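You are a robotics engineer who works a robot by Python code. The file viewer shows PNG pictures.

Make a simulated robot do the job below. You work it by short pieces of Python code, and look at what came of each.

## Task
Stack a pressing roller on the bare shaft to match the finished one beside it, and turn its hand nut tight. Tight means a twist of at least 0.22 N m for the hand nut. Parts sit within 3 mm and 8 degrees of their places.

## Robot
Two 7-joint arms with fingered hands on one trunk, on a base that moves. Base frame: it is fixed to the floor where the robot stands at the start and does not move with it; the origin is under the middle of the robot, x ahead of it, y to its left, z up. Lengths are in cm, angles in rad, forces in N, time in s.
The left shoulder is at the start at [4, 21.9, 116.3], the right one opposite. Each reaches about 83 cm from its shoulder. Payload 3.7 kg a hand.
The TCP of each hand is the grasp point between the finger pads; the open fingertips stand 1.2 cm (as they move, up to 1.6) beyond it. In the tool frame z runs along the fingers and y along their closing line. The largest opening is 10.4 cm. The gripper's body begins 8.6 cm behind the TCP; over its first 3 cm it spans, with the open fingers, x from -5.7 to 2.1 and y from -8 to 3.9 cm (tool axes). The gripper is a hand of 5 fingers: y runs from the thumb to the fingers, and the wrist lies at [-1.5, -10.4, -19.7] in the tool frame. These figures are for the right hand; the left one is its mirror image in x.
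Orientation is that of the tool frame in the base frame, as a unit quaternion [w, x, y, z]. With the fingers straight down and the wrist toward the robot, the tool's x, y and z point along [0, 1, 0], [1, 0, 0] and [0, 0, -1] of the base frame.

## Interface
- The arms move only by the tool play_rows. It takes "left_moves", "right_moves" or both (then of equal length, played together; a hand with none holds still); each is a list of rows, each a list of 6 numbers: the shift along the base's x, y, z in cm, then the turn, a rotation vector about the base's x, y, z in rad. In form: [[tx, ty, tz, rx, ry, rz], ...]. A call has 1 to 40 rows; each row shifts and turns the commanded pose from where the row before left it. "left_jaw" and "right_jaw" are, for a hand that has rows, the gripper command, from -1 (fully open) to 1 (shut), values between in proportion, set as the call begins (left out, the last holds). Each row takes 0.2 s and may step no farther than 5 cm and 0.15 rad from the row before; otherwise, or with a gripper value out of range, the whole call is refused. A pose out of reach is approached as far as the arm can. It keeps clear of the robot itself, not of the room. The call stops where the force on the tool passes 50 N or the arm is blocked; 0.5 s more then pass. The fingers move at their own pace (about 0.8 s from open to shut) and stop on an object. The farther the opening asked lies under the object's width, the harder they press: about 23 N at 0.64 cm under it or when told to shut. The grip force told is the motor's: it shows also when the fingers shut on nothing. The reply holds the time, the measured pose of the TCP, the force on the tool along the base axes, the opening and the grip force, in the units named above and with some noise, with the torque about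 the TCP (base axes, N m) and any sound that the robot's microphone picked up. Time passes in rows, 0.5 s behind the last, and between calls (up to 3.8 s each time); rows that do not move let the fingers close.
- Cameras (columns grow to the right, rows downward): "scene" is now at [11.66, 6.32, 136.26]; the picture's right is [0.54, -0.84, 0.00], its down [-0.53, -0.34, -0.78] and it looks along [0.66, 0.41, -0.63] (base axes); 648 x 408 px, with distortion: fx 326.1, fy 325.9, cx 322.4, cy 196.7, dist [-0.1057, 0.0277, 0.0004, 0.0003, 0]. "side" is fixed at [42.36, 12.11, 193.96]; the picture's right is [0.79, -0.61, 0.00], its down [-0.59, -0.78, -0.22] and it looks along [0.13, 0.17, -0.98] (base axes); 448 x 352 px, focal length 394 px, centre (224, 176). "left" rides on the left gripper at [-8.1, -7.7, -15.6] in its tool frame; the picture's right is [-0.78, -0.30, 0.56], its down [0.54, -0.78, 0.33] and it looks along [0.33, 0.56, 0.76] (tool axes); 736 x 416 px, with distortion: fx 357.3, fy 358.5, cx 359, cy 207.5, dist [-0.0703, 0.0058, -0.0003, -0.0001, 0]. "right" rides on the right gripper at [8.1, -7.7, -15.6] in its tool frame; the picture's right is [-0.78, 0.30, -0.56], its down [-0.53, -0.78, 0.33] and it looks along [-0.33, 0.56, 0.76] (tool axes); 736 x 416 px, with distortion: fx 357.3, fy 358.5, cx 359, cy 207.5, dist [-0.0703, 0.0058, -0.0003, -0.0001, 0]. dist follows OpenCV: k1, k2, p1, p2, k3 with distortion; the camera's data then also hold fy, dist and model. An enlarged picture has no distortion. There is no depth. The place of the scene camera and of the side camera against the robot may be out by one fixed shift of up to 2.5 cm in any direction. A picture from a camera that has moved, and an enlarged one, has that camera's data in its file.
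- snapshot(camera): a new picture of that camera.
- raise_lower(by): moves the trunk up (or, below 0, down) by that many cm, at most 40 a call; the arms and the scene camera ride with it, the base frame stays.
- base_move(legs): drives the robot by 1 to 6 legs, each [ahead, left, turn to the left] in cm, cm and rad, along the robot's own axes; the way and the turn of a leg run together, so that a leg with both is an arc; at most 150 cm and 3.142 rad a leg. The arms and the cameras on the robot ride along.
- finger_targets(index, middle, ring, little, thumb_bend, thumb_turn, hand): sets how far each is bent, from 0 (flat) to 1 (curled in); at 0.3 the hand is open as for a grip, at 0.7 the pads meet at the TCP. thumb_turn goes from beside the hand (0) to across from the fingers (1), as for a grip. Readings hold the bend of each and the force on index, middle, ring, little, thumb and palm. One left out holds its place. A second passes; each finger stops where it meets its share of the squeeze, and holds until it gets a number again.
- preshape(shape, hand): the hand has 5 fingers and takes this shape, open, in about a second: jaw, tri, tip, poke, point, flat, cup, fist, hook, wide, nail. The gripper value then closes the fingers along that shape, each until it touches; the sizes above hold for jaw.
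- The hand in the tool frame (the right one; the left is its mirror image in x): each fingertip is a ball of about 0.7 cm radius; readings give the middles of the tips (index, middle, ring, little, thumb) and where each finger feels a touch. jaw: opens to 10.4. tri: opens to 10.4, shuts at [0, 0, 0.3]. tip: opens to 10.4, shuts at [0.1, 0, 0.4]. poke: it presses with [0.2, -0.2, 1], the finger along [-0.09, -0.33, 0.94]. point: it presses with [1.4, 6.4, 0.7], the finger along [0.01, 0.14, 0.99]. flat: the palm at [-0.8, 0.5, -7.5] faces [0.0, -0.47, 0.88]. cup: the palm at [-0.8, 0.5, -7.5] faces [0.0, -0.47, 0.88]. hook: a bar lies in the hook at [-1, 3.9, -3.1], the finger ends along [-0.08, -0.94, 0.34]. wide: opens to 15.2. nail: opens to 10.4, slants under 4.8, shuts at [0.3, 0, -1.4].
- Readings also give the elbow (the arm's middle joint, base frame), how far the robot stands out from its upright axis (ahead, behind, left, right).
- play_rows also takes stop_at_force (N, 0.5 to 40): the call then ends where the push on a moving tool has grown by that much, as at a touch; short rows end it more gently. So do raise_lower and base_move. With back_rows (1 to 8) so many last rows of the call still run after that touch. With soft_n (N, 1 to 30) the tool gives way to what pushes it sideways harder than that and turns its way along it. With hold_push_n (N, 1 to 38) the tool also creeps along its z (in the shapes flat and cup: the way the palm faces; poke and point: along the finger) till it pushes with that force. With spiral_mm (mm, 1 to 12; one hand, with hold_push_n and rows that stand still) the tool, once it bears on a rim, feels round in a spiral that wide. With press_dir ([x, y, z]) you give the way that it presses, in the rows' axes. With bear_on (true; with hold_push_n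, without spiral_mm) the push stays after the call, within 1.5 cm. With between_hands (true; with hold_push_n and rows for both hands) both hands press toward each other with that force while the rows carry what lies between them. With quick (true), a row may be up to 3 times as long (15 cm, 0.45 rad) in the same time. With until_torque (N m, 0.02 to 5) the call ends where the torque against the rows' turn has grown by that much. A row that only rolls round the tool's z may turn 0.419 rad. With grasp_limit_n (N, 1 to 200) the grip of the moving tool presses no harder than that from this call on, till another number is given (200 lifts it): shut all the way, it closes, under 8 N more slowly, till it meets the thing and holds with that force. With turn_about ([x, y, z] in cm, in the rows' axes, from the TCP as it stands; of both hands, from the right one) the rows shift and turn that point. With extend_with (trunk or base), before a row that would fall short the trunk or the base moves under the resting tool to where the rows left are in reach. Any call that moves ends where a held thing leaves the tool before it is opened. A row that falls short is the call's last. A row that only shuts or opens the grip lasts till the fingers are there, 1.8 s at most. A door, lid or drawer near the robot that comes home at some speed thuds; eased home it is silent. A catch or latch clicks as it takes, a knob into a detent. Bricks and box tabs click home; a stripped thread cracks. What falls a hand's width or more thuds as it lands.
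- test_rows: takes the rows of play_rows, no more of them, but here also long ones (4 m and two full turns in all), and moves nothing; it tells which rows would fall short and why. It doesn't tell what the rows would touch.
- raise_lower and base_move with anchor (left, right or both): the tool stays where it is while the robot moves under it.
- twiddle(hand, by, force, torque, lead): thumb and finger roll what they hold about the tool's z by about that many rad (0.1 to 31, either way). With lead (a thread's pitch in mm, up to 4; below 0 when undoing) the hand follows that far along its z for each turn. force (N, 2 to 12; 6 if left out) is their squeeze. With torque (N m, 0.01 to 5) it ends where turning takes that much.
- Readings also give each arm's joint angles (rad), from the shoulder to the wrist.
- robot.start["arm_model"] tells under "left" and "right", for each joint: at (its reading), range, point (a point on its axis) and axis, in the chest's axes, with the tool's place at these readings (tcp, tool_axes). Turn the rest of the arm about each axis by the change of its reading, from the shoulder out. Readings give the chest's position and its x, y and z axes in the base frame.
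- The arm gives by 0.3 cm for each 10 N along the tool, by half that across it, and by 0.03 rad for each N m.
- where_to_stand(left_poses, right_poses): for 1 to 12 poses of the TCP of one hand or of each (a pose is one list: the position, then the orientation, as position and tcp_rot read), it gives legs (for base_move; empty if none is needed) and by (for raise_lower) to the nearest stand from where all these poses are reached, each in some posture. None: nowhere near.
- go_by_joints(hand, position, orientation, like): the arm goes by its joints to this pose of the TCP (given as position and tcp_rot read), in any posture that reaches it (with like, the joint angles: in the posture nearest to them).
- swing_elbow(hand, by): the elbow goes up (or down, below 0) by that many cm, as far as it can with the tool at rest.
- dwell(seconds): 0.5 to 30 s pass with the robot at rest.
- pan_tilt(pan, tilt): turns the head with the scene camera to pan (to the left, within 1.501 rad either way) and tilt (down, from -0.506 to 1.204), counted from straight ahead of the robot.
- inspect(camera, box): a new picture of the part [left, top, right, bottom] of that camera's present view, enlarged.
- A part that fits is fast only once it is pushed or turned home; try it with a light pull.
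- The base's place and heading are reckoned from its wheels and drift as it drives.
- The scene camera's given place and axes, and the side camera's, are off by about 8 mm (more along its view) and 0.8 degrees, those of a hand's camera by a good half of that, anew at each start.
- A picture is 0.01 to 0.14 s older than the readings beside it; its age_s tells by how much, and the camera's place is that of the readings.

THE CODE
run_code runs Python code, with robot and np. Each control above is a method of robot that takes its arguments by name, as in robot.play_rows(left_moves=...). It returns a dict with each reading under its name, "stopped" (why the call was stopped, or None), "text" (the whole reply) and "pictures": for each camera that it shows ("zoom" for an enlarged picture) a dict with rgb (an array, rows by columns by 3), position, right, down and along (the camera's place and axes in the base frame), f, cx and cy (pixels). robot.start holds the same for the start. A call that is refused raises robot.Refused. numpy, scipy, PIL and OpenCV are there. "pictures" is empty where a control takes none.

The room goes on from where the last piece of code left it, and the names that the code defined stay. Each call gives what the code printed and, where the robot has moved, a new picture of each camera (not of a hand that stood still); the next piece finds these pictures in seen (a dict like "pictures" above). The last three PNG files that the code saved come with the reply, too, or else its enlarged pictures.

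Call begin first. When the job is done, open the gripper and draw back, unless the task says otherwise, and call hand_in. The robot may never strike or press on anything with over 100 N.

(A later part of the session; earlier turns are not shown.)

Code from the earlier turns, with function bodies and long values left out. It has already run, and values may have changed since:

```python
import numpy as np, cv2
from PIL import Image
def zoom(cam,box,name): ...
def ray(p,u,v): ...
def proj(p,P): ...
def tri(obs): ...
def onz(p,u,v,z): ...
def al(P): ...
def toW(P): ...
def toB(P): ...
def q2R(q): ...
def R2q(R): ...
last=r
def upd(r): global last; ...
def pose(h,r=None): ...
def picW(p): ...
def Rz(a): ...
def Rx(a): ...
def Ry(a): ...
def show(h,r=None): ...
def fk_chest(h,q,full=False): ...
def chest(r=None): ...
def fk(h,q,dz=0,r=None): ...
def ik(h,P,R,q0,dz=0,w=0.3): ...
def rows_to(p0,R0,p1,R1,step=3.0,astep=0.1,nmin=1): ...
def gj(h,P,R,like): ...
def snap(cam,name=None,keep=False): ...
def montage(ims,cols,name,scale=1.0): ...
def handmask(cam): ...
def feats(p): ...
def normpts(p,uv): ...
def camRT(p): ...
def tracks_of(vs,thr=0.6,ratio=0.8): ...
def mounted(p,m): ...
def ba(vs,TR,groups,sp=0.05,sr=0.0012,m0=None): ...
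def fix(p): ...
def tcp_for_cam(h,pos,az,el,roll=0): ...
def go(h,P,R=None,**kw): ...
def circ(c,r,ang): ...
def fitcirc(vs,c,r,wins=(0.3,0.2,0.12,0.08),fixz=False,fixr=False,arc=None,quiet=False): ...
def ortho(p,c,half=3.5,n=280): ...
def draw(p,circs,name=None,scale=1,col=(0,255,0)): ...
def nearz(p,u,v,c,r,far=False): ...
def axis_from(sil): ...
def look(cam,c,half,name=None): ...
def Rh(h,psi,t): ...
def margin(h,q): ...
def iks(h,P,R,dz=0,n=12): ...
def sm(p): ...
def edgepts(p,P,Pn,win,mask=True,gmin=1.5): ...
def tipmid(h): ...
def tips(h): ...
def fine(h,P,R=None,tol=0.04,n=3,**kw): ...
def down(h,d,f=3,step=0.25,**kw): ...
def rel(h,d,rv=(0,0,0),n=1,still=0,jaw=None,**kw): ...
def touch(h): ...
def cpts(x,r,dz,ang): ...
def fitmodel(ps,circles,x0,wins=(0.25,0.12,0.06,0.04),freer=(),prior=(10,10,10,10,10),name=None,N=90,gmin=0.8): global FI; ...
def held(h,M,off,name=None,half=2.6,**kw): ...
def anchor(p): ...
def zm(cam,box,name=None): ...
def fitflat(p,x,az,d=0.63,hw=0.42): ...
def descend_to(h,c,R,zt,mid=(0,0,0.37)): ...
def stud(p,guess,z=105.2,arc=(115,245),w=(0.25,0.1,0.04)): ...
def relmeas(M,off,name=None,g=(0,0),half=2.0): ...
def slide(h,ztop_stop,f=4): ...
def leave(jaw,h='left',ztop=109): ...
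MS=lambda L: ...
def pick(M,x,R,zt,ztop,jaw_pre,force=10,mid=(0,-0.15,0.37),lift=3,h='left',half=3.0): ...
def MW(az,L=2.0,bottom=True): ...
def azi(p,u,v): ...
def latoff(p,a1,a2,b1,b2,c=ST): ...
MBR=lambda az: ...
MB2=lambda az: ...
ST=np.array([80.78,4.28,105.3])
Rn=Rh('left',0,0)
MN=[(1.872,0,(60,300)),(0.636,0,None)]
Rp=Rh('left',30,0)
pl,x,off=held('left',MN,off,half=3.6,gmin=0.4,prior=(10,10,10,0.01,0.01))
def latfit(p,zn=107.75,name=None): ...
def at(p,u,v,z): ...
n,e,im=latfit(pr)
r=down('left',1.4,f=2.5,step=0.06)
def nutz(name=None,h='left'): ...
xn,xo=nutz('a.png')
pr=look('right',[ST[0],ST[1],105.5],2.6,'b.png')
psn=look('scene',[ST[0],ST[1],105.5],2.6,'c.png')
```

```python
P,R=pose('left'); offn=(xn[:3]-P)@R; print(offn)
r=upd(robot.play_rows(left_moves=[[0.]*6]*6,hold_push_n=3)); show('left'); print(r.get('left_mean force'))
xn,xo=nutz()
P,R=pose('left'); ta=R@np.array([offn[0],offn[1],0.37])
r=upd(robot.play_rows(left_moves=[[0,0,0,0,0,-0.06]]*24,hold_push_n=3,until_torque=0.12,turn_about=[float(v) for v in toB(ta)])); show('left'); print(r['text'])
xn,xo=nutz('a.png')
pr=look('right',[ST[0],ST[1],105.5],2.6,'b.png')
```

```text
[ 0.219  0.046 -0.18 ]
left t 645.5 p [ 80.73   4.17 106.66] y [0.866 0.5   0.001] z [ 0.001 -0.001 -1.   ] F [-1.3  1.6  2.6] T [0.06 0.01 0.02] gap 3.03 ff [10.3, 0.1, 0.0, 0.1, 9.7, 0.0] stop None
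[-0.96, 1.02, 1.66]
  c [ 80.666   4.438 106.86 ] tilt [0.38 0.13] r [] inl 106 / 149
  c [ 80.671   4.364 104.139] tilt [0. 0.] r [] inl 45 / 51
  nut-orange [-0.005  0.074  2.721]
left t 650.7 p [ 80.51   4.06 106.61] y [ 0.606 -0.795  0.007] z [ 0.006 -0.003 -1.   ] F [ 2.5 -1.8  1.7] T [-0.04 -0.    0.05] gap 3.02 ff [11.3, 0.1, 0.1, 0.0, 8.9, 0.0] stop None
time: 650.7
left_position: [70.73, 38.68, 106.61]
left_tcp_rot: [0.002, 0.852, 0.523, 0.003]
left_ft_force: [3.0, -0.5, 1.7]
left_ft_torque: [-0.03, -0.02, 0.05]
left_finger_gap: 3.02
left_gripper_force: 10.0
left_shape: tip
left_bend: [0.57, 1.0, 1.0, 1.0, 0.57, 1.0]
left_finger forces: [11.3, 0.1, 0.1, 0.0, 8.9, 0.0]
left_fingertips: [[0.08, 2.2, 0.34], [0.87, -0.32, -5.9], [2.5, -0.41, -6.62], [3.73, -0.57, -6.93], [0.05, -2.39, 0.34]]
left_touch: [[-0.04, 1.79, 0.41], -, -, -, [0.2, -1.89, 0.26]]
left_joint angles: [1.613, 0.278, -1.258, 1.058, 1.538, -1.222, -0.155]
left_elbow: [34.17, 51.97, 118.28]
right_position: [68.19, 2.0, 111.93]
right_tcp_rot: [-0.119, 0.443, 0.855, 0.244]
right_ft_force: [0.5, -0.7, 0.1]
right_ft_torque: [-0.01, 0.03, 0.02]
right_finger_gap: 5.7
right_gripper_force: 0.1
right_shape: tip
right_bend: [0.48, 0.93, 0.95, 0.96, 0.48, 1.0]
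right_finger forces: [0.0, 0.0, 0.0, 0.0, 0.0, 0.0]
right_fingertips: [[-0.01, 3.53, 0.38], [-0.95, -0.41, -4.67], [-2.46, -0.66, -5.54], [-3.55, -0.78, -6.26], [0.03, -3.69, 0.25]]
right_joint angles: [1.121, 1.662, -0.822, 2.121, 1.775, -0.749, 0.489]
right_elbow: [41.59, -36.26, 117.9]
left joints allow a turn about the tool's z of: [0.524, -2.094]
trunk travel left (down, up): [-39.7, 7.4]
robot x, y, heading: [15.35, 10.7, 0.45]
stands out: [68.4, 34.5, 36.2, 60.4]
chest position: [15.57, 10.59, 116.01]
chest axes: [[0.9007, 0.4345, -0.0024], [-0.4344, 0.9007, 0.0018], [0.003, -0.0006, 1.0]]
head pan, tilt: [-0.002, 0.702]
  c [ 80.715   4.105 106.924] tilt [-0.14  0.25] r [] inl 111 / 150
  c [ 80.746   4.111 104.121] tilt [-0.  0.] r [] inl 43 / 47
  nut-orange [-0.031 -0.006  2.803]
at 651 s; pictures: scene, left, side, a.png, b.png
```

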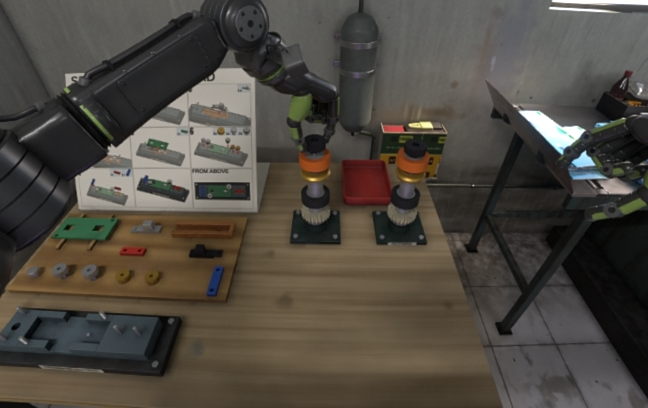

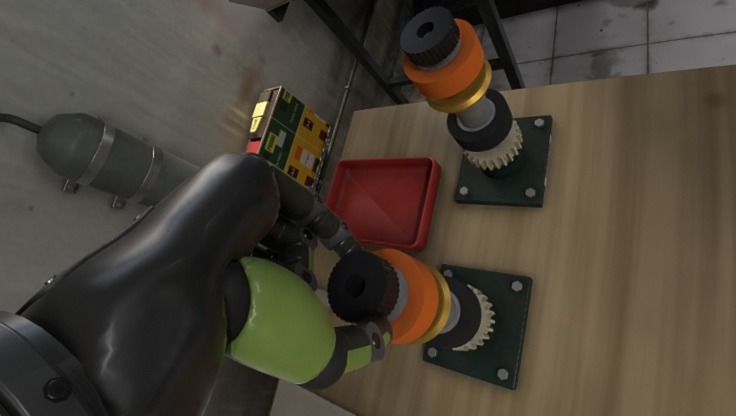

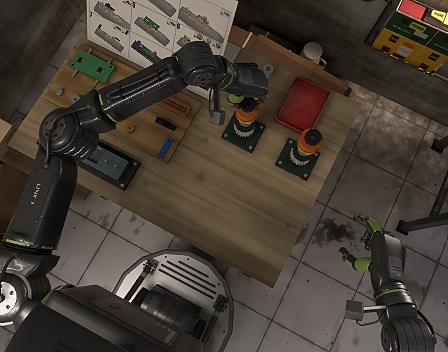

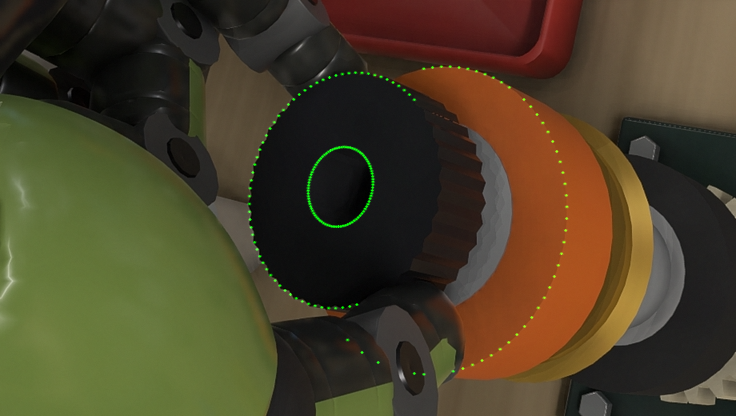

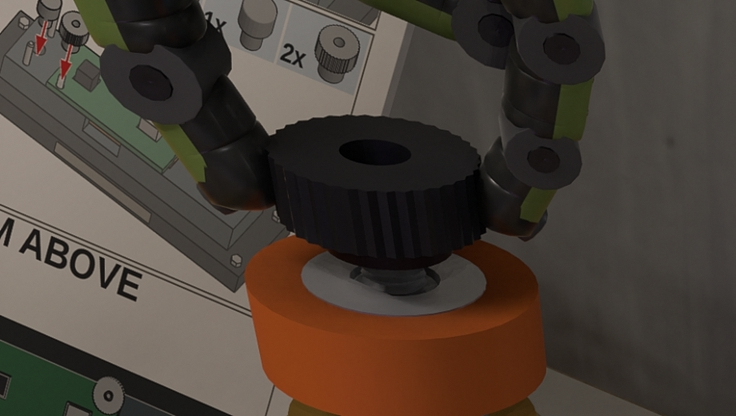

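```python
pr0=look('right',[ST[0],ST[1],105.5],2.6)
ZB=None
def nuth(name=None,z0=106.8):
    global ZB
    if ZB is None:
        p=fix(snap('right')); u,v=proj(p,[ST[0],ST[1],105.5])[0]; ZB=[u-62,v-35,u+62,v+35]
    p=zm('right',ZB)
    xo=fitmodel([p],[(2.7,0,(-130,130)),(1.7,0,(-110,110))],np.r_[80.9,4.18,104.2],wins=(0.3,0.15,0.05),prior=(10,10,1e-4,1e-4,1e-4),gmin=0.6); b=FI[0]
    best=None
    import io,contextlib
    for z in np.arange(106.0,107.2,0.15):
        with contextlib.redirect_stdout(io.StringIO()):
            try: xn=fitmodel([p],[(0.636,0,None),(1.87,0,(100,260))],np.r_[xo[:2],z],wins=(0.1,0.05),prior=(0.02,0.02,1,1e-4,1e-4),gmin=0.3,N=60)
            except Exception: continue
        ang=np.linspace(0,2*np.pi,40); uv,n,ok=edgepts(p,cpts(xn,0.636,0,ang),cpts(xn,0.636,0,ang+0.01),1.5,gmin=0.8); sc=ok.sum()
        uv,n,ok=edgepts(p,cpts(xn,1.87,0,ang),cpts(xn,1.87,0,ang+0.01),1.5,gmin=0.8); sc+=ok.sum()
        if best is None or sc>best[0]: best=(sc,xn,FI[0])
    if name: Image.fromarray(np.maximum(best[2],b)).save(name)
    print('  nut top over orange %.3f'%(best[1][2]-xo[2]),best[0],best[1][:2]-xo[:2]); return best[1][2]-xo[2]
r=rel('left',(0,0,0),jaw=0.0,still=3); show('left')
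h0=nuth('a.png')
Rt=Rh('left',-15,0)
r=go('left',np.r_[80.72,4.25,106.6],Rt,astep=0.1,still=2); show('left')
xn,xo=nutz(); P,R=pose('left'); d=(xn[:2]+xo[:2])/2-P[:2]; print(d)
r=rel('left',(d[0],d[1],0),still=2,jaw=0.1)
r=upd(robot.twiddle(hand='left',by=6.28,force=6,torque=0.12,lead=1.75)); print(r['text'])
h1=nuth('b.png')
```

```text
left t 652.2 p [ 80.49   4.3  106.37] y [ 0.607 -0.794  0.002] z [ 0.004  0.    -1.   ] F [-0.4  0.2  0.5] T [-0.02 -0.    0.02] gap 5.22 ff [0.1, 0.0, 0.0, 0.0, 0.0, 0.1] stop None
  c [ 80.914   4.197 104.2  ] tilt [-0. -0.] r [] inl 93 / 119
  nut top over orange 2.787 79 [-0.007  0.019]
left t 654.1 p [ 80.77   4.27 106.64] y [ 0.966 -0.26  -0.004] z [-0.003  0.003 -1.   ] F [ 0.5 -0.5  1.1] T [0.01 0.03 0.01] gap 5.22 ff [0.0, 0.0, 0.0, 0.0, 0.0, 0.0] stop None
  c [ 80.842   4.314 106.828] tilt [0.53 0.15] r [] inl 115 / 150
  c [ 80.853   4.317 104.054] tilt [0. 0.] r [] inl 47 / 55
  nut-orange [-0.011 -0.003  2.774]
[0.078 0.042]
time: 681.8
left_position: [70.86, 39.0, 106.67]
left_tcp_rot: [-0.002, 0.639, 0.769, -0.001]
left_ft_force: [-0.8, 0.3, -0.8]
left_mean force: [-0.79, -0.08, -0.14]
left_ft_torque: [0.01, 0.0, -0.04]
left_finger_gap: 3.83
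left_gripper_force: 0.0
left_shape: tip
left_bend: [0.55, 0.95, 0.97, 0.98, 0.54, 1.0]
left_finger forces: [0.1, 0.1, 0.0, 0.0, 0.0, 0.1]
left_fingertips: [[-0.02, 2.56, 0.4], [0.74, -0.41, -5.06], [2.47, -0.74, -5.77], [3.69, -0.78, -6.53], [0.02, -3.04, 0.25]]
left_joint angles: [1.691, 0.264, -1.412, 1.225, 1.199, -1.295, 0.724]
left_elbow: [34.48, 51.48, 120.29]
right_position: [68.16, 2.01, 111.94]
right_tcp_rot: [-0.118, 0.442, 0.855, 0.245]
right_ft_force: [0.1, 0.0, 0.4]
right_mean force: [-0.06, -0.13, 0.01]
right_ft_torque: [0.01, 0.06, 0.01]
right_finger_gap: 5.7
right_gripper_force: 0.1
right_shape: tip
right_bend: [0.48, 0.93, 0.95, 0.96, 0.48, 1.0]
right_finger forces: [0.0, 0.1, 0.0, 0.1, 0.0, 0.0]
right_fingertips: [[-0.01, 3.53, 0.38], [-0.95, -0.41, -4.67], [-2.46, -0.66, -5.54], [-3.55, -0.78, -6.26], [0.03, -3.69, 0.25]]
right_joint angles: [1.121, 1.662, -0.822, 2.121, 1.775, -0.749, 0.489]
right_elbow: [41.59, -36.12, 118.04]
trunk travel left (down, up): [-39.7, 7.4]
robot x, y, heading: [15.35, 10.7, 0.45]
stands out: [67.2, 34.5, 35.2, 60.4]
chest position: [15.64, 10.59, 116.02]
chest axes: [[0.9007, 0.4345, -0.0019], [-0.4345, 0.9007, 0.0017], [0.0025, -0.0008, 1.0]]
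head pan, tilt: [-0.002, 0.702]
fingers rolled: 6.266
strokes: 12
  c [ 80.913   4.186 104.2  ] tilt [-0. -0.] r [] inl 90 / 118
  nut top over orange 2.551 77 [-0.009  0.021]
at 682 s; pictures: scene, left, side, a.png, b.png
```

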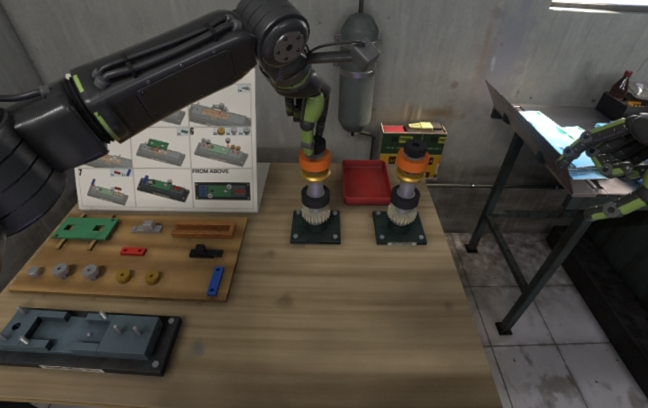

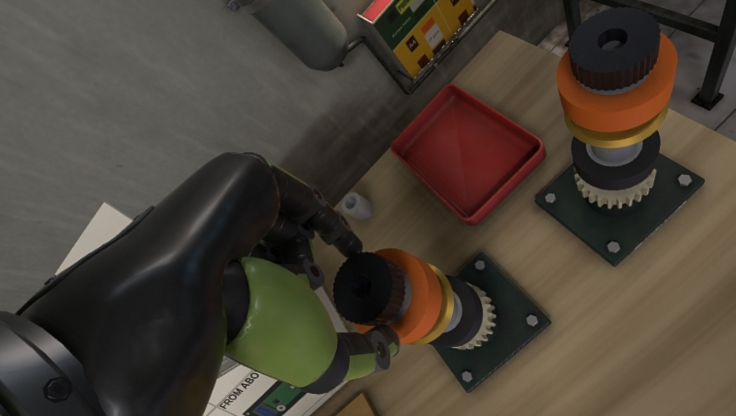

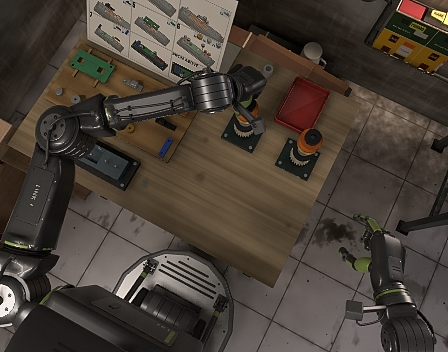

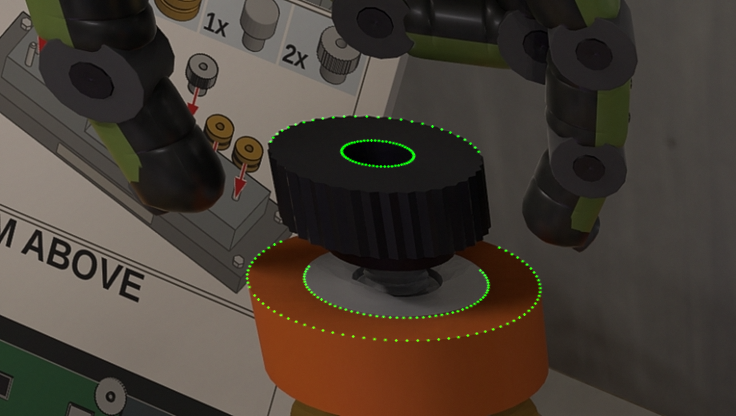

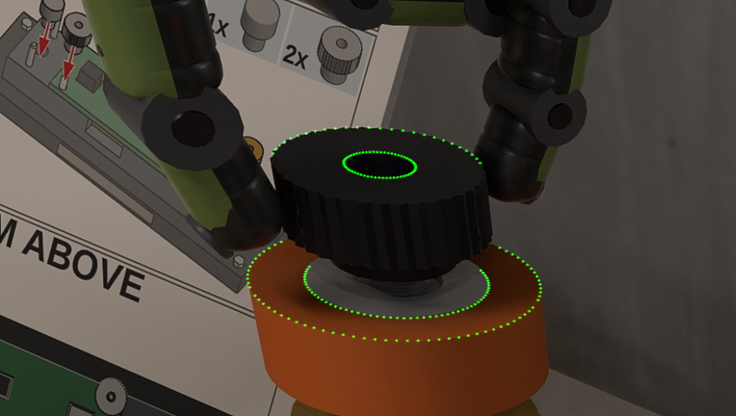

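```python
r=rel('left',(0,0,-0.35),n=2,still=1); show('left')
r=upd(robot.twiddle(hand='left',by=12.0,force=6,torque=0.12,lead=2.3)); print('\n'.join(r['text'].split('\n')[-4:])); show('left')
h2=nuth('b.png')
```

```text
left t 682.5 p [ 80.86   4.35 106.14] y [ 0.965 -0.263 -0.004] z [-0.003  0.003 -1.   ] F [-0.7 -0.  -0.7] T [-0.    0.04  0.01] gap 3.94 ff [0.0, 0.1, 0.1, 0.1, 0.0, 0.0] stop None
head pan, tilt: [-0.002, 0.702]
fingers rolled: 11.746
strokes: 19
stopped: the twist at the wrist rose to the torque asked for
left t 731.2 p [ 80.65   4.25 105.74] y [ 0.966 -0.257  0.003] z [ 0.002 -0.004 -1.   ] F [ 1.  -0.3 -0.3] T [-0.    0.01  0.01] gap 5.39 ff [0.0, 0.1, 0.1, 0.0, 0.0, 0.0] stop the twist at the wrist rose to the torque asked for
  c [ 80.912   4.2   104.2  ] tilt [ 0. -0.] r [] inl 102 / 114
  nut top over orange 2.136 79 [-0.009  0.018]
at 731 s; pictures: scene, left, side, b.png
```

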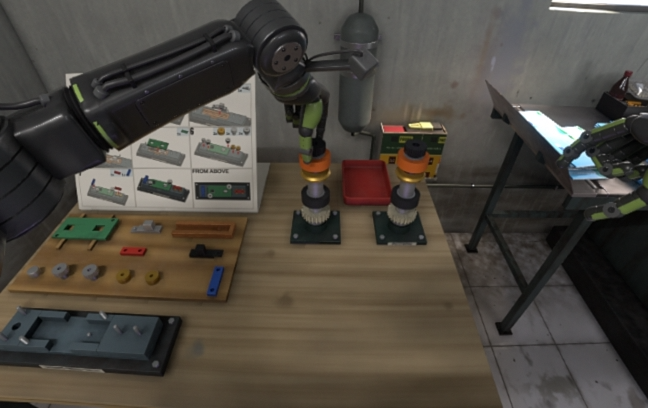

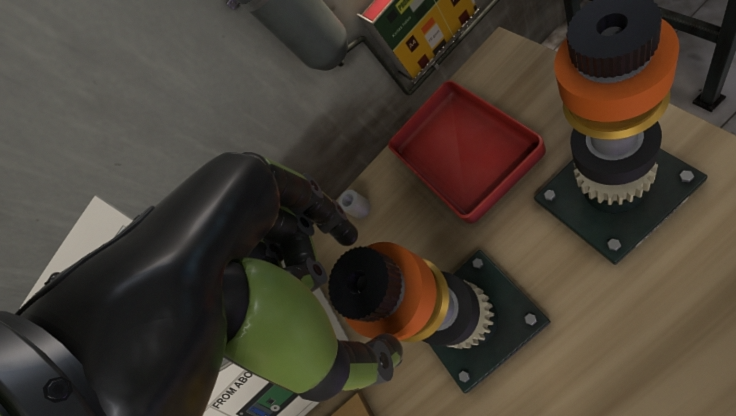

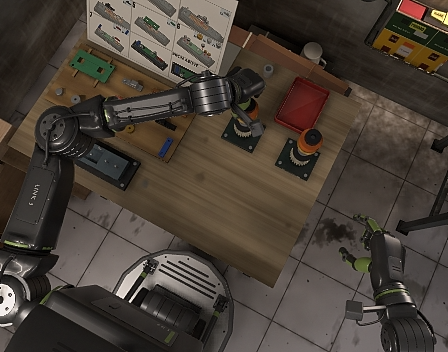

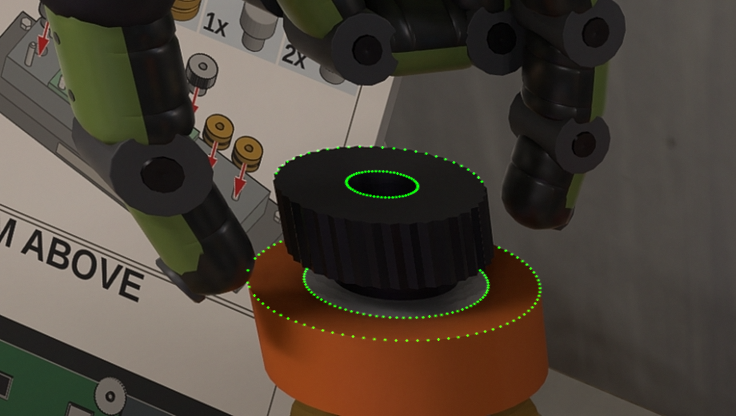

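```python
r=rel('left',(0,0,6),n=4); 
r=upd(robot.preshape(shape='tri',hand='left'))
Rt=Rh('left',15,0)
r=go('left',(80.78,4.28,110),Rt,jaw=-0.15,still=2)
r=go('left',(80.78,4.28,105.85),Rt,step=0.5,stop_at_force=4,still=2); show('left')
P,R=pose('left'); off=(np.r_[ST[:2],106.25]-P)@R
xn,xo=nutz('a.png'); d=xo[:2]-P[:2]; print(d,'tips over orange',tips('left')[[0,1,4],2]-xo[2])
def meanFT(n=8):
    a=[]
    for i in range(n):
        r=upd(robot.play_rows(left_moves=[[0.]*6])); a.append(np.r_[toW(r['left_ft_force']),toW(r['left_ft_torque'])])
    a=np.array(a); print('  mean F',a.mean(0)[:3].round(2),'T',a.mean(0)[3:].round(3),'sdTz',a[:,5].std().round(3)); return a.mean(0)
dz=1.45-(tips('left')[[0,1,4],2].mean()-xo[2])
r=rel('left',(d[0],d[1],float(np.clip(dz,-0.3,0.3))),still=2,jaw=0.05); show('left')
FT0=meanFT(12)
r=rel('left',(0,0,0),jaw=1,still=7,grasp_limit_n=20); show('left'); print(r['left_fingertips'],touch('left'))
FT1=meanFT(6)
h=nuth('b.png')
```

```text
left t 738.2 p [ 80.79   4.41 105.8 ] y [ 0.966  0.258 -0.005] z [-0.003 -0.005 -1.   ] F [-0.6  0.3 -0.4] T [ 0.   -0.04  0.02] gap 5.98 ff [0.0, 0.0, 0.0, 0.0, 0.0, 0.0] stop None
  c [ 80.749   4.321 106.319] tilt [-0.09  0.35] r [] inl 117 / 150
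  c [ 80.784   4.343 104.144] tilt [-0.  0.] r [] inl 52 / 54
  nut-orange [-0.035 -0.021  2.175]
[-0.006 -0.065] tips over orange [1.233 1.215 1.313]
left t 739.2 p [ 80.77   4.34 105.91] y [ 0.966  0.258 -0.005] z [-0.003 -0.005 -1.   ] F [ 0.1 -1.1 -0.2] T [-0.   -0.01  0.03] gap 4.87 ff [0.0, 0.0, 0.1, 0.1, 0.0, 0.0] stop None
  mean F [-0.06  0.04 -0.06] T [ 0.    -0.013  0.007] sdTz 0.022
left t 745.4 p [ 80.77   4.35 105.9 ] y [ 0.966  0.259 -0.005] z [-0.003 -0.005 -1.   ] F [0.6 0.6 0.9] T [0.03 0.01 0.07] gap 2.73 ff [8.0, 7.6, 0.0, 0.0, 15.5, 0.1] stop None
[[-0.87, 2.0, 0.37], [0.92, 1.9, 0.37], [2.43, -0.59, -6.54], [3.69, -0.51, -7.01], [-0.09, -2.5, 0.34]] [[-0.64, 1.6, 0.42], [0.65, 1.63, 0.39], None, None, [-0.03, -2.09, 0.24]]
  mean F [0.4  0.33 0.23] T [ 0.005 -0.008  0.053] sdTz 0.015
  c [ 80.916   4.196 104.2  ] tilt [-0. -0.] r [] inl 98 / 108
  nut top over orange 2.141 65 [-0.012  0.014]
at 749 s; pictures: scene, left, side, a.png, b.png
```

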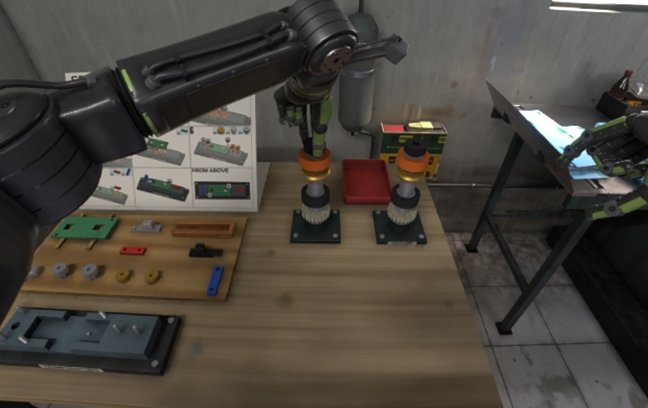

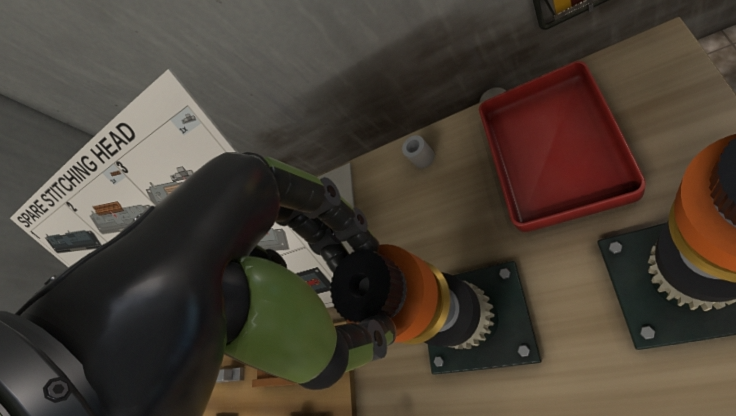

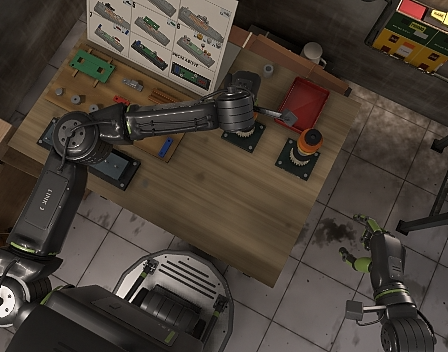

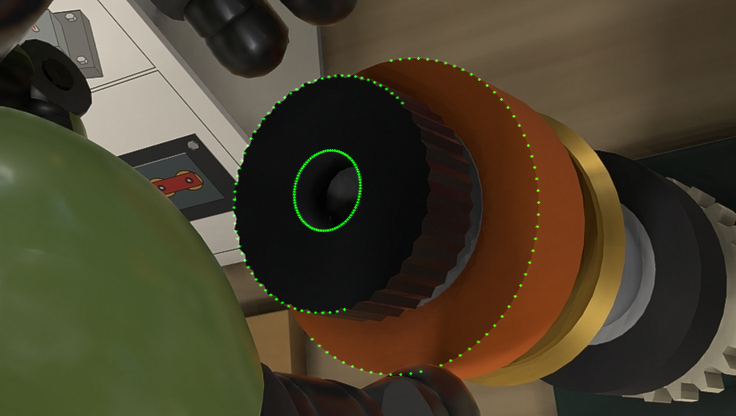

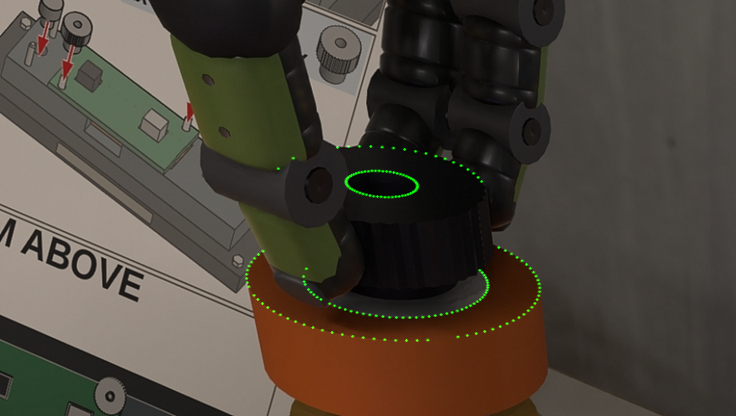

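```python
def yaw(): R=pose('left')[1]; return np.degrees(np.arctan2(R[1,1],R[0,1]))
log=[]
for i in range(20):
    r=upd(robot.play_rows(left_moves=[[0,0,0,0,0,-0.025]]*2,until_torque=0.25))
    snd=[l for l in r['text'].split('\n') if 'sound' in l or 'heard' in l]
    t0=r['left_ft_torque'][2]; print('yaw %.1f'%yaw(),'Tz',t0,r['left_finger forces'],r['stopped'],snd,end=' ')
    m=meanFT(4); log.append((yaw(),m[5]))
    if m[5]>0.30 or r['stopped'] or snd: break
h=nuth('b.png')
```

```text
yaw 12.6 Tz 0.15 [9.9, 10.0, 0.1, 0.1, 19.4, 0.1] None []   mean F [-0.78  2.46  0.15] T [0.013 0.016 0.167] sdTz 0.024
yaw 9.7 Tz 0.25 [10.2, 11.7, 0.0, 0.0, 20.4, 0.0] None []   mean F [-0.37  2.79 -0.5 ] T [ 0.034 -0.027  0.23 ] sdTz 0.016
yaw 7.2 Tz 0.31 [9.9, 12.1, 0.0, 0.1, 20.2, 0.0] None []   mean F [ 1.25  3.23 -0.18] T [ 0.029 -0.05   0.303] sdTz 0.019
  c [ 80.768   4.18  104.2  ] tilt [0. 0.] r [] inl 98 / 109
  nut top over orange 2.127 69 [-0.003  0.017]
at 755 s; pictures: scene, left, side, b.png
```

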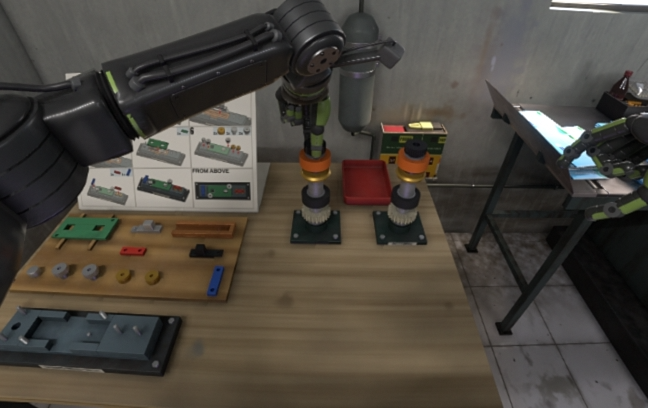

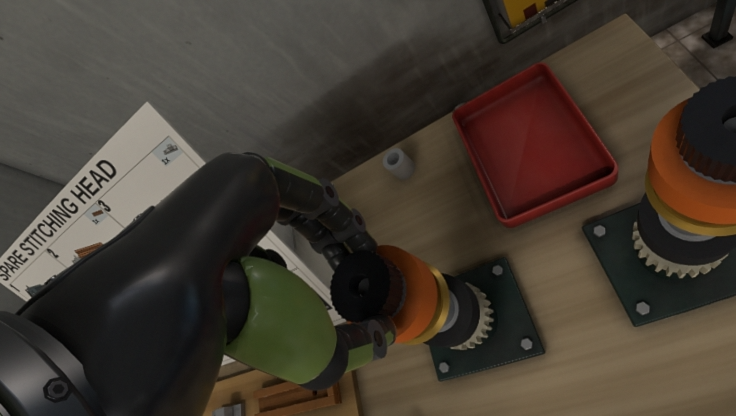

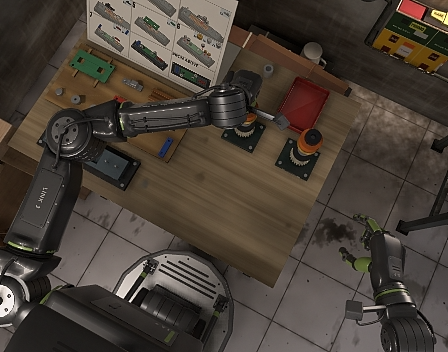

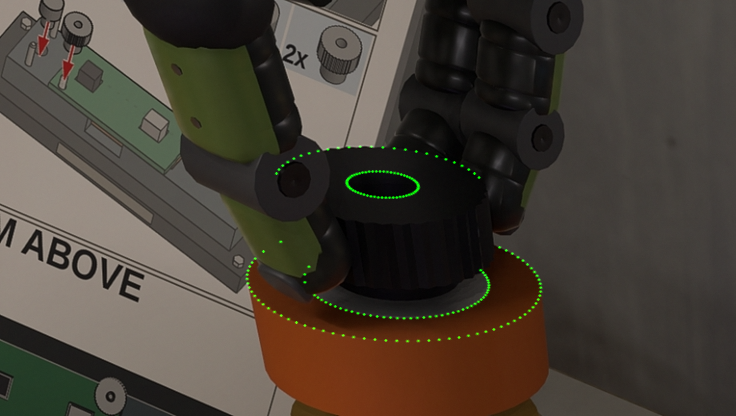

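```python
pa=look('left',[ST[0],ST[1],105.8],2.8); ra=zm('right',ZB)
r=upd(robot.play_rows(left_moves=[[0,0,0,0,0,-0.016]]*2,until_torque=0.15)); print(r['stopped'],r['text'].split('\n')[-1],yaw())
m=meanFT(10)
pb=look('left',[ST[0],ST[1],105.8],2.8); rb=zm('right',ZB)
def bright(im): return (255*(im/255.)**0.5).astype(np.uint8)
montage([bright(ortho(p,[ST[0],ST[1],106.3],2.4,600)) for p in (pa,pb)],2,'a.png')
montage([bright(p['rgb']) for p in (ra,rb)],2,'b.png')
r=rel('left',(0,0,0),jaw=-0.2,still=4); show('left'); print(r['text'].split('\n')[-1])
r=rel('left',(0,0,3),n=4,stop_at_force=5); r=rel('left',(0,0,4),n=3); show('left')
h=nuth('c.png')
```

```text
None head pan, tilt: [-0.002, 0.702] 5.395063830573844
  mean F [ 1.57  2.82 -0.99] T [ 0.022 -0.065  0.319] sdTz 0.018
left t 760.7 p [ 80.62   4.22 106.04] y [ 0.997  0.078 -0.002] z [-0.002 -0.001 -1.   ] F [-0.3  0.3  0. ] T [-0.03  0.01  0.01] gap 6.36 ff [0.0, 0.0, 0.1, 0.0, 0.1, 0.1] stop None
head pan, tilt: [-0.002, 0.702]
left t 763.5 p [ 80.71   4.02 112.91] y [ 0.997  0.076 -0.001] z [-0.001 -0.003 -1.   ] F [0.2 0.5 0.8] T [0.02 0.02 0.  ] gap 6.36 ff [0.0, 0.0, 0.0, 0.1, 0.1, 0.1] stop None
  c [ 80.7     4.157 104.2  ] tilt [-0. -0.] r [] inl 107 / 118
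  nut top over orange 2.130 80 [-0.005  0.02 ]
at 764 s; pictures: scene, left, side, a.png, b.png, c.png
```

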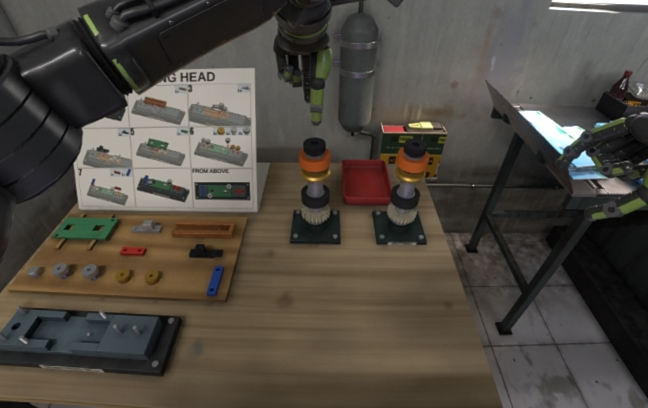

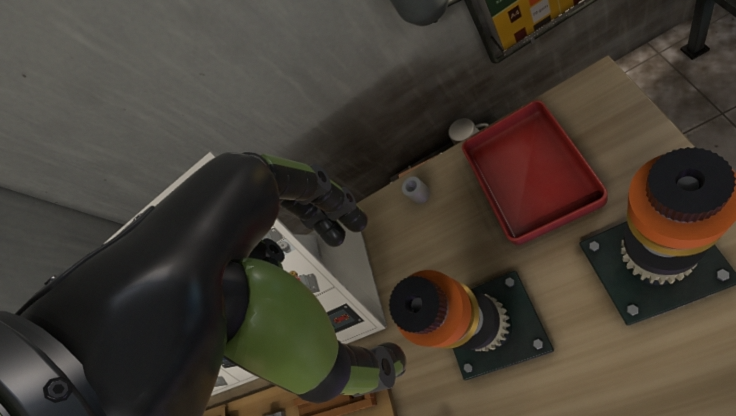

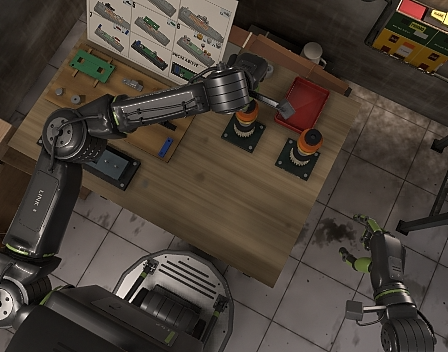

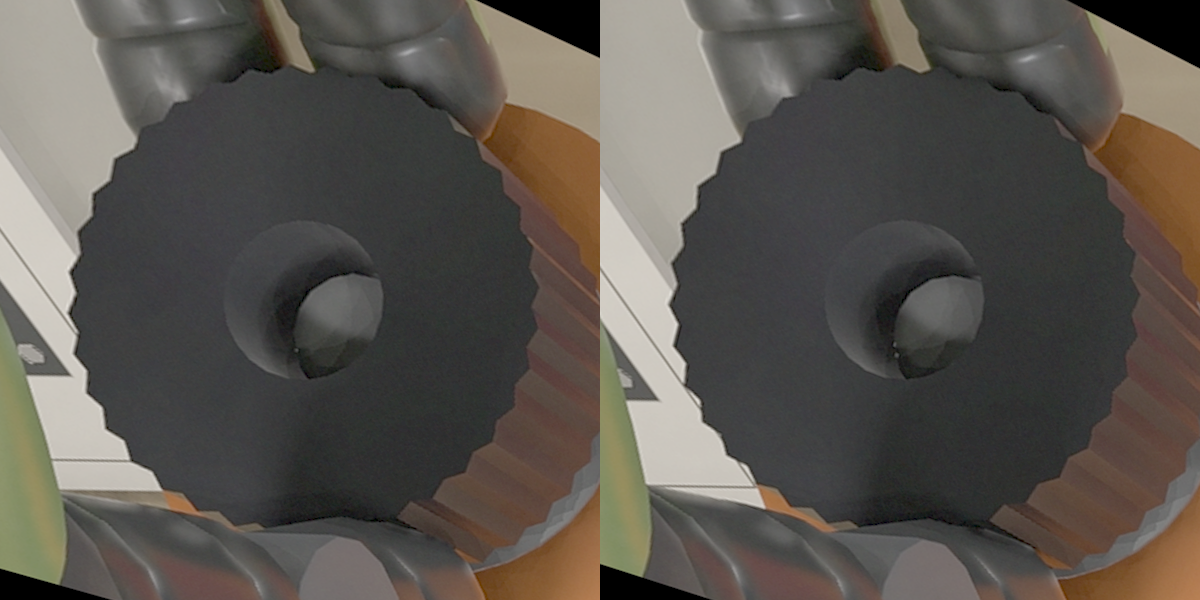

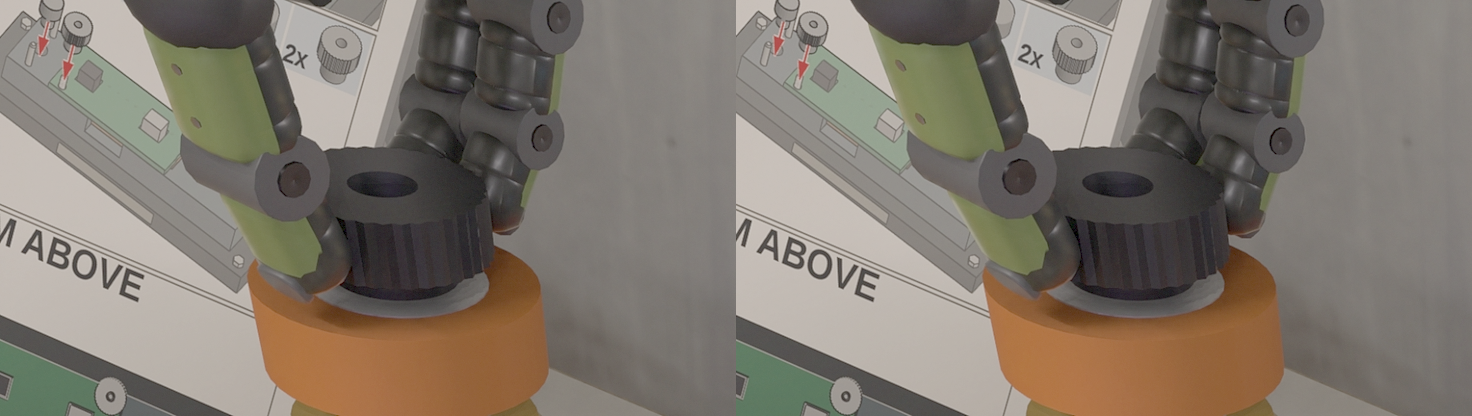

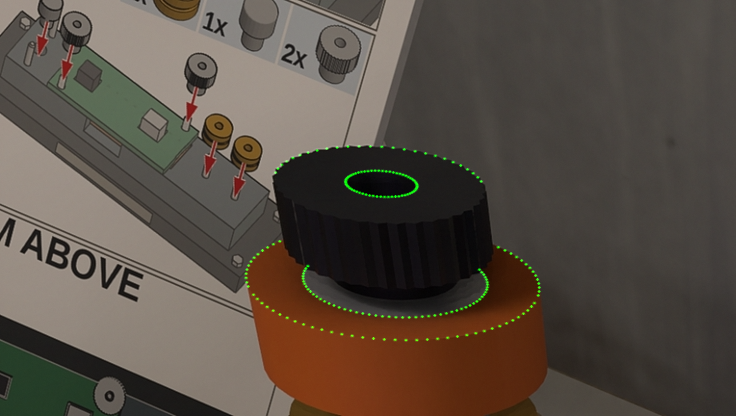

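```python
r=go('left',(64,16,115),Rh('left',0,15))
r=go('left',(60,20,110),Ry(-25)@Rh('left',-5,30),jaw=-1,still=2); show('left'); print(toW(r['left_elbow']))
P,R=tcp_for_cam('right',(50,-12,112),-12,-14); q,e=ik('right',P,R,last['right_joint angles']); print(P,q,e,fk('right',q)[2][[3,5]])
r=go('right',P,R,step=2,still=2); show('right'); print(toW(r['right_elbow']))
PT=np.array([80.8,-12.7])
def elev(p,c,z0=87,z1=107.5,ppc=40,hw=3.5):
    v=c[:2]-p['position'][:2]; v/=np.linalg.norm(v); n=np.array([v[1],-v[0]])
    s=np.arange(-hw,hw,1/ppc); z=np.arange(z1,z0,-1/ppc)
    P=np.stack([c[0]+n[0]*s[None,:]+0*z[:,None],c[1]+n[1]*s[None,:]+0*z[:,None],z[:,None]+0*s[None,:]],-1)
    uv=proj(p,P.reshape(-1,3)).reshape(len(z),len(s),2).astype(np.float32); return cv2.remap(p['rgb'],uv[...,0],uv[...,1],cv2.INTER_CUBIC)
def stack(cam,c):
    ims=[]
    for a,b in ((101,107.5),(94,101),(87,94)):
        p=look(cam,[c[0],c[1],(a+b)/2],4.6); ims.append(elev(p,np.array(c),a,b))
    return np.vstack(ims)
A=stack('right',ST[:2]); B=stack('right',PT); A2=stack('scene',ST[:2]); B2=stack('scene',PT)
Image.fromarray(bright(np.hstack([A,B,A2,B2]))).save('a.png')
t1=look('right',[ST[0],ST[1],104],3); t2=look('right',[PT[0],PT[1],104],3)
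Image.fromarray(bright(np.hstack([elev(t1,ST[:2],101,107,100),elev(t2,PT,101,107,100)]))).save('b.png')
```

```text
left t 768.3 p [ 59.6   19.93 109.93] y [ 0.901 -0.088  0.425] z [ 0.33  -0.496 -0.803] F [-0.8 -0.1  0.8] T [-0.    0.01  0.  ] gap 9.66 ff [0.0, 0.0, 0.0, 0.0, 0.0, 0.1] stop None
[ 28.226  56.042 115.71 ]
[ 67.089 -15.579 104.025] [ 0.106  0.509 -0.222  2.442 -0.122 -0.965  1.237] 0.006148283606074148 [[ 27.316 -34.388  88.351]
 [ 45.373 -20.23  106.652]]
right t 771.9 p [ 67.14 -15.62 104.36] y [ 0.654 -0.441  0.614] z [ 0.756  0.412 -0.509] F [0.4 0.4 0.5] T [ 0.   -0.01 -0.02] gap 5.71 ff [0.0, 0.1, 0.0, 0.0, 0.0, 0.0] stop None
[ 33.868 -47.345 106.35 ]
at 778 s; pictures: scene, right, left, side, a.png, b.png
```

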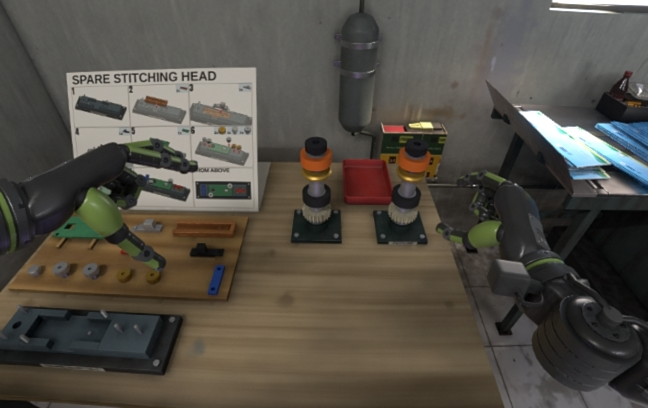

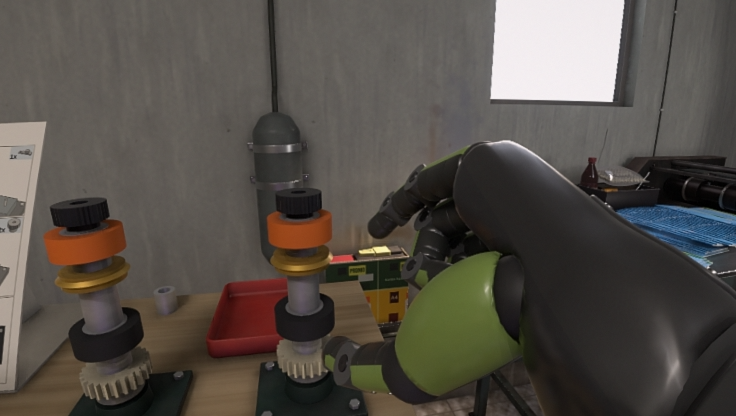

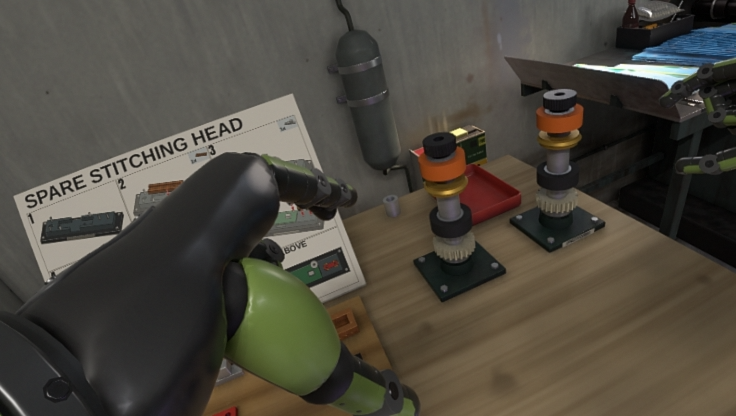

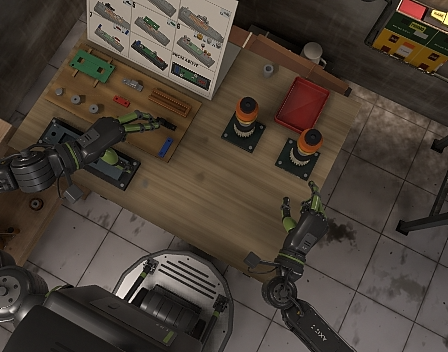

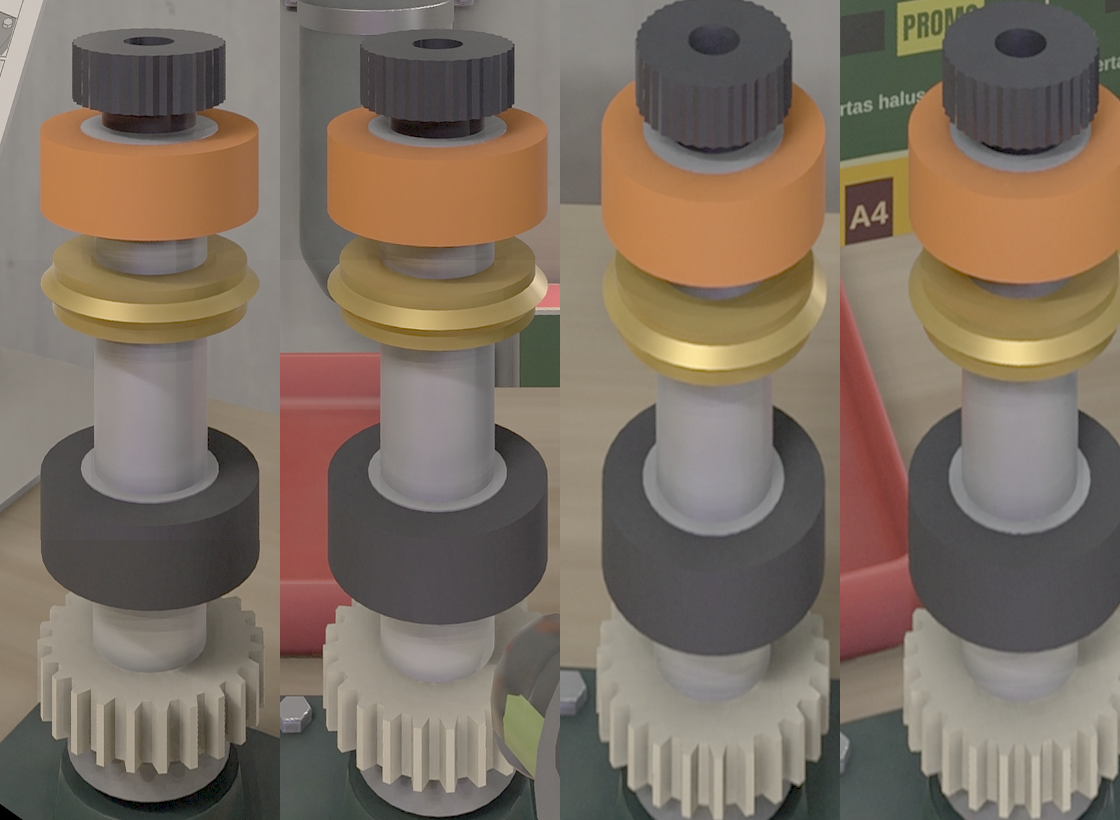

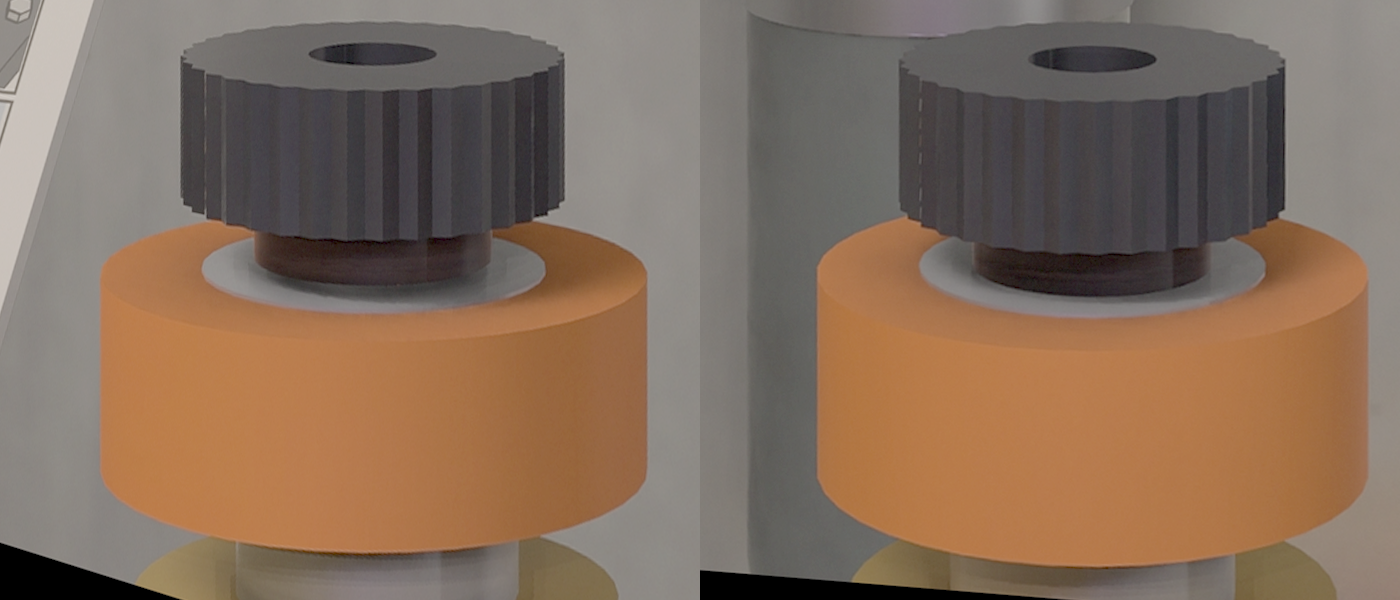

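```python
P,R=tcp_for_cam('right',(52,-9,105.2),-8,-2,roll=-15); q,e=ik('right',P,R,last['right_joint angles']); print(P,q,e,fk('right',q)[2][[3,5]])
print('tips',P+np.array(last['right_fingertips'])@R.T)
p0,R0=pose('right'); print(robot.test_rows(right_moves=rows_to(p0,R0,P,R))['text'])
```

```text
[ 70.438 -12.459 101.135] [ 0.149  0.548 -0.375  2.248 -0.323 -0.656  1.149] 0.0026314711603598697 [[ 28.32  -35.142  88.923]
 [ 49.036 -18.908 101.914]]
tips [[ 72.745 -12.919 103.794]
 [ 66.656 -14.875 102.79 ]
 [ 66.115 -16.529 102.522]
 [ 65.685 -17.765 102.423]
 [ 68.54  -11.737  98.043]]
every row is in reach
right fingertips at the last pose, as now bent (base frame): [[71.2, 19.9, 103.5], [66.5, 15.5, 102.4], [66.7, 13.8, 102.1], [66.9, 12.5, 102.0], [66.9, 19.2, 97.6]]
at 780 s; pictures: scene, side
```

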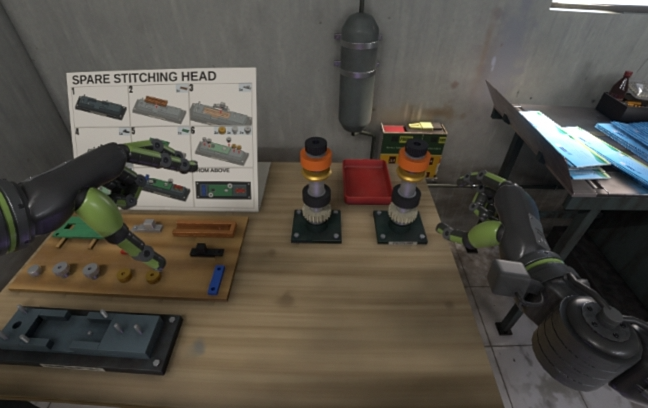

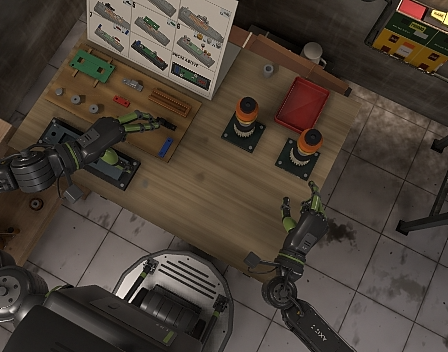

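```python
r=go('right',P-[0.7,0,0.3],R,step=1,astep=0.05,still=2,stop_at_force=8); show('right')
t1=look('right',[ST[0],ST[1],104.5],2); t2=look('right',[PT[0],PT[1],104.5],2); print(t1['position'])
Image.fromarray(bright(np.hstack([elev(t1,ST[:2],102.5,106.8,115,3.1),elev(t2,PT,102.5,106.8,115,3.1)]))).save('b.png')
```

```text
right t 784.7 p [ 69.69 -12.36 100.44] y [ 0.565 -0.165  0.808] z [ 0.802  0.34  -0.492] F [-0.1  0.2 -0.9] T [-0.   -0.01 -0.01] gap 5.71 ff [0.0, 0.1, 0.1, 0.1, 0.0, 0.1] stop None
[ 52.035  -8.697 104.772]
at 785 s; pictures: scene, right, side, b.png
```

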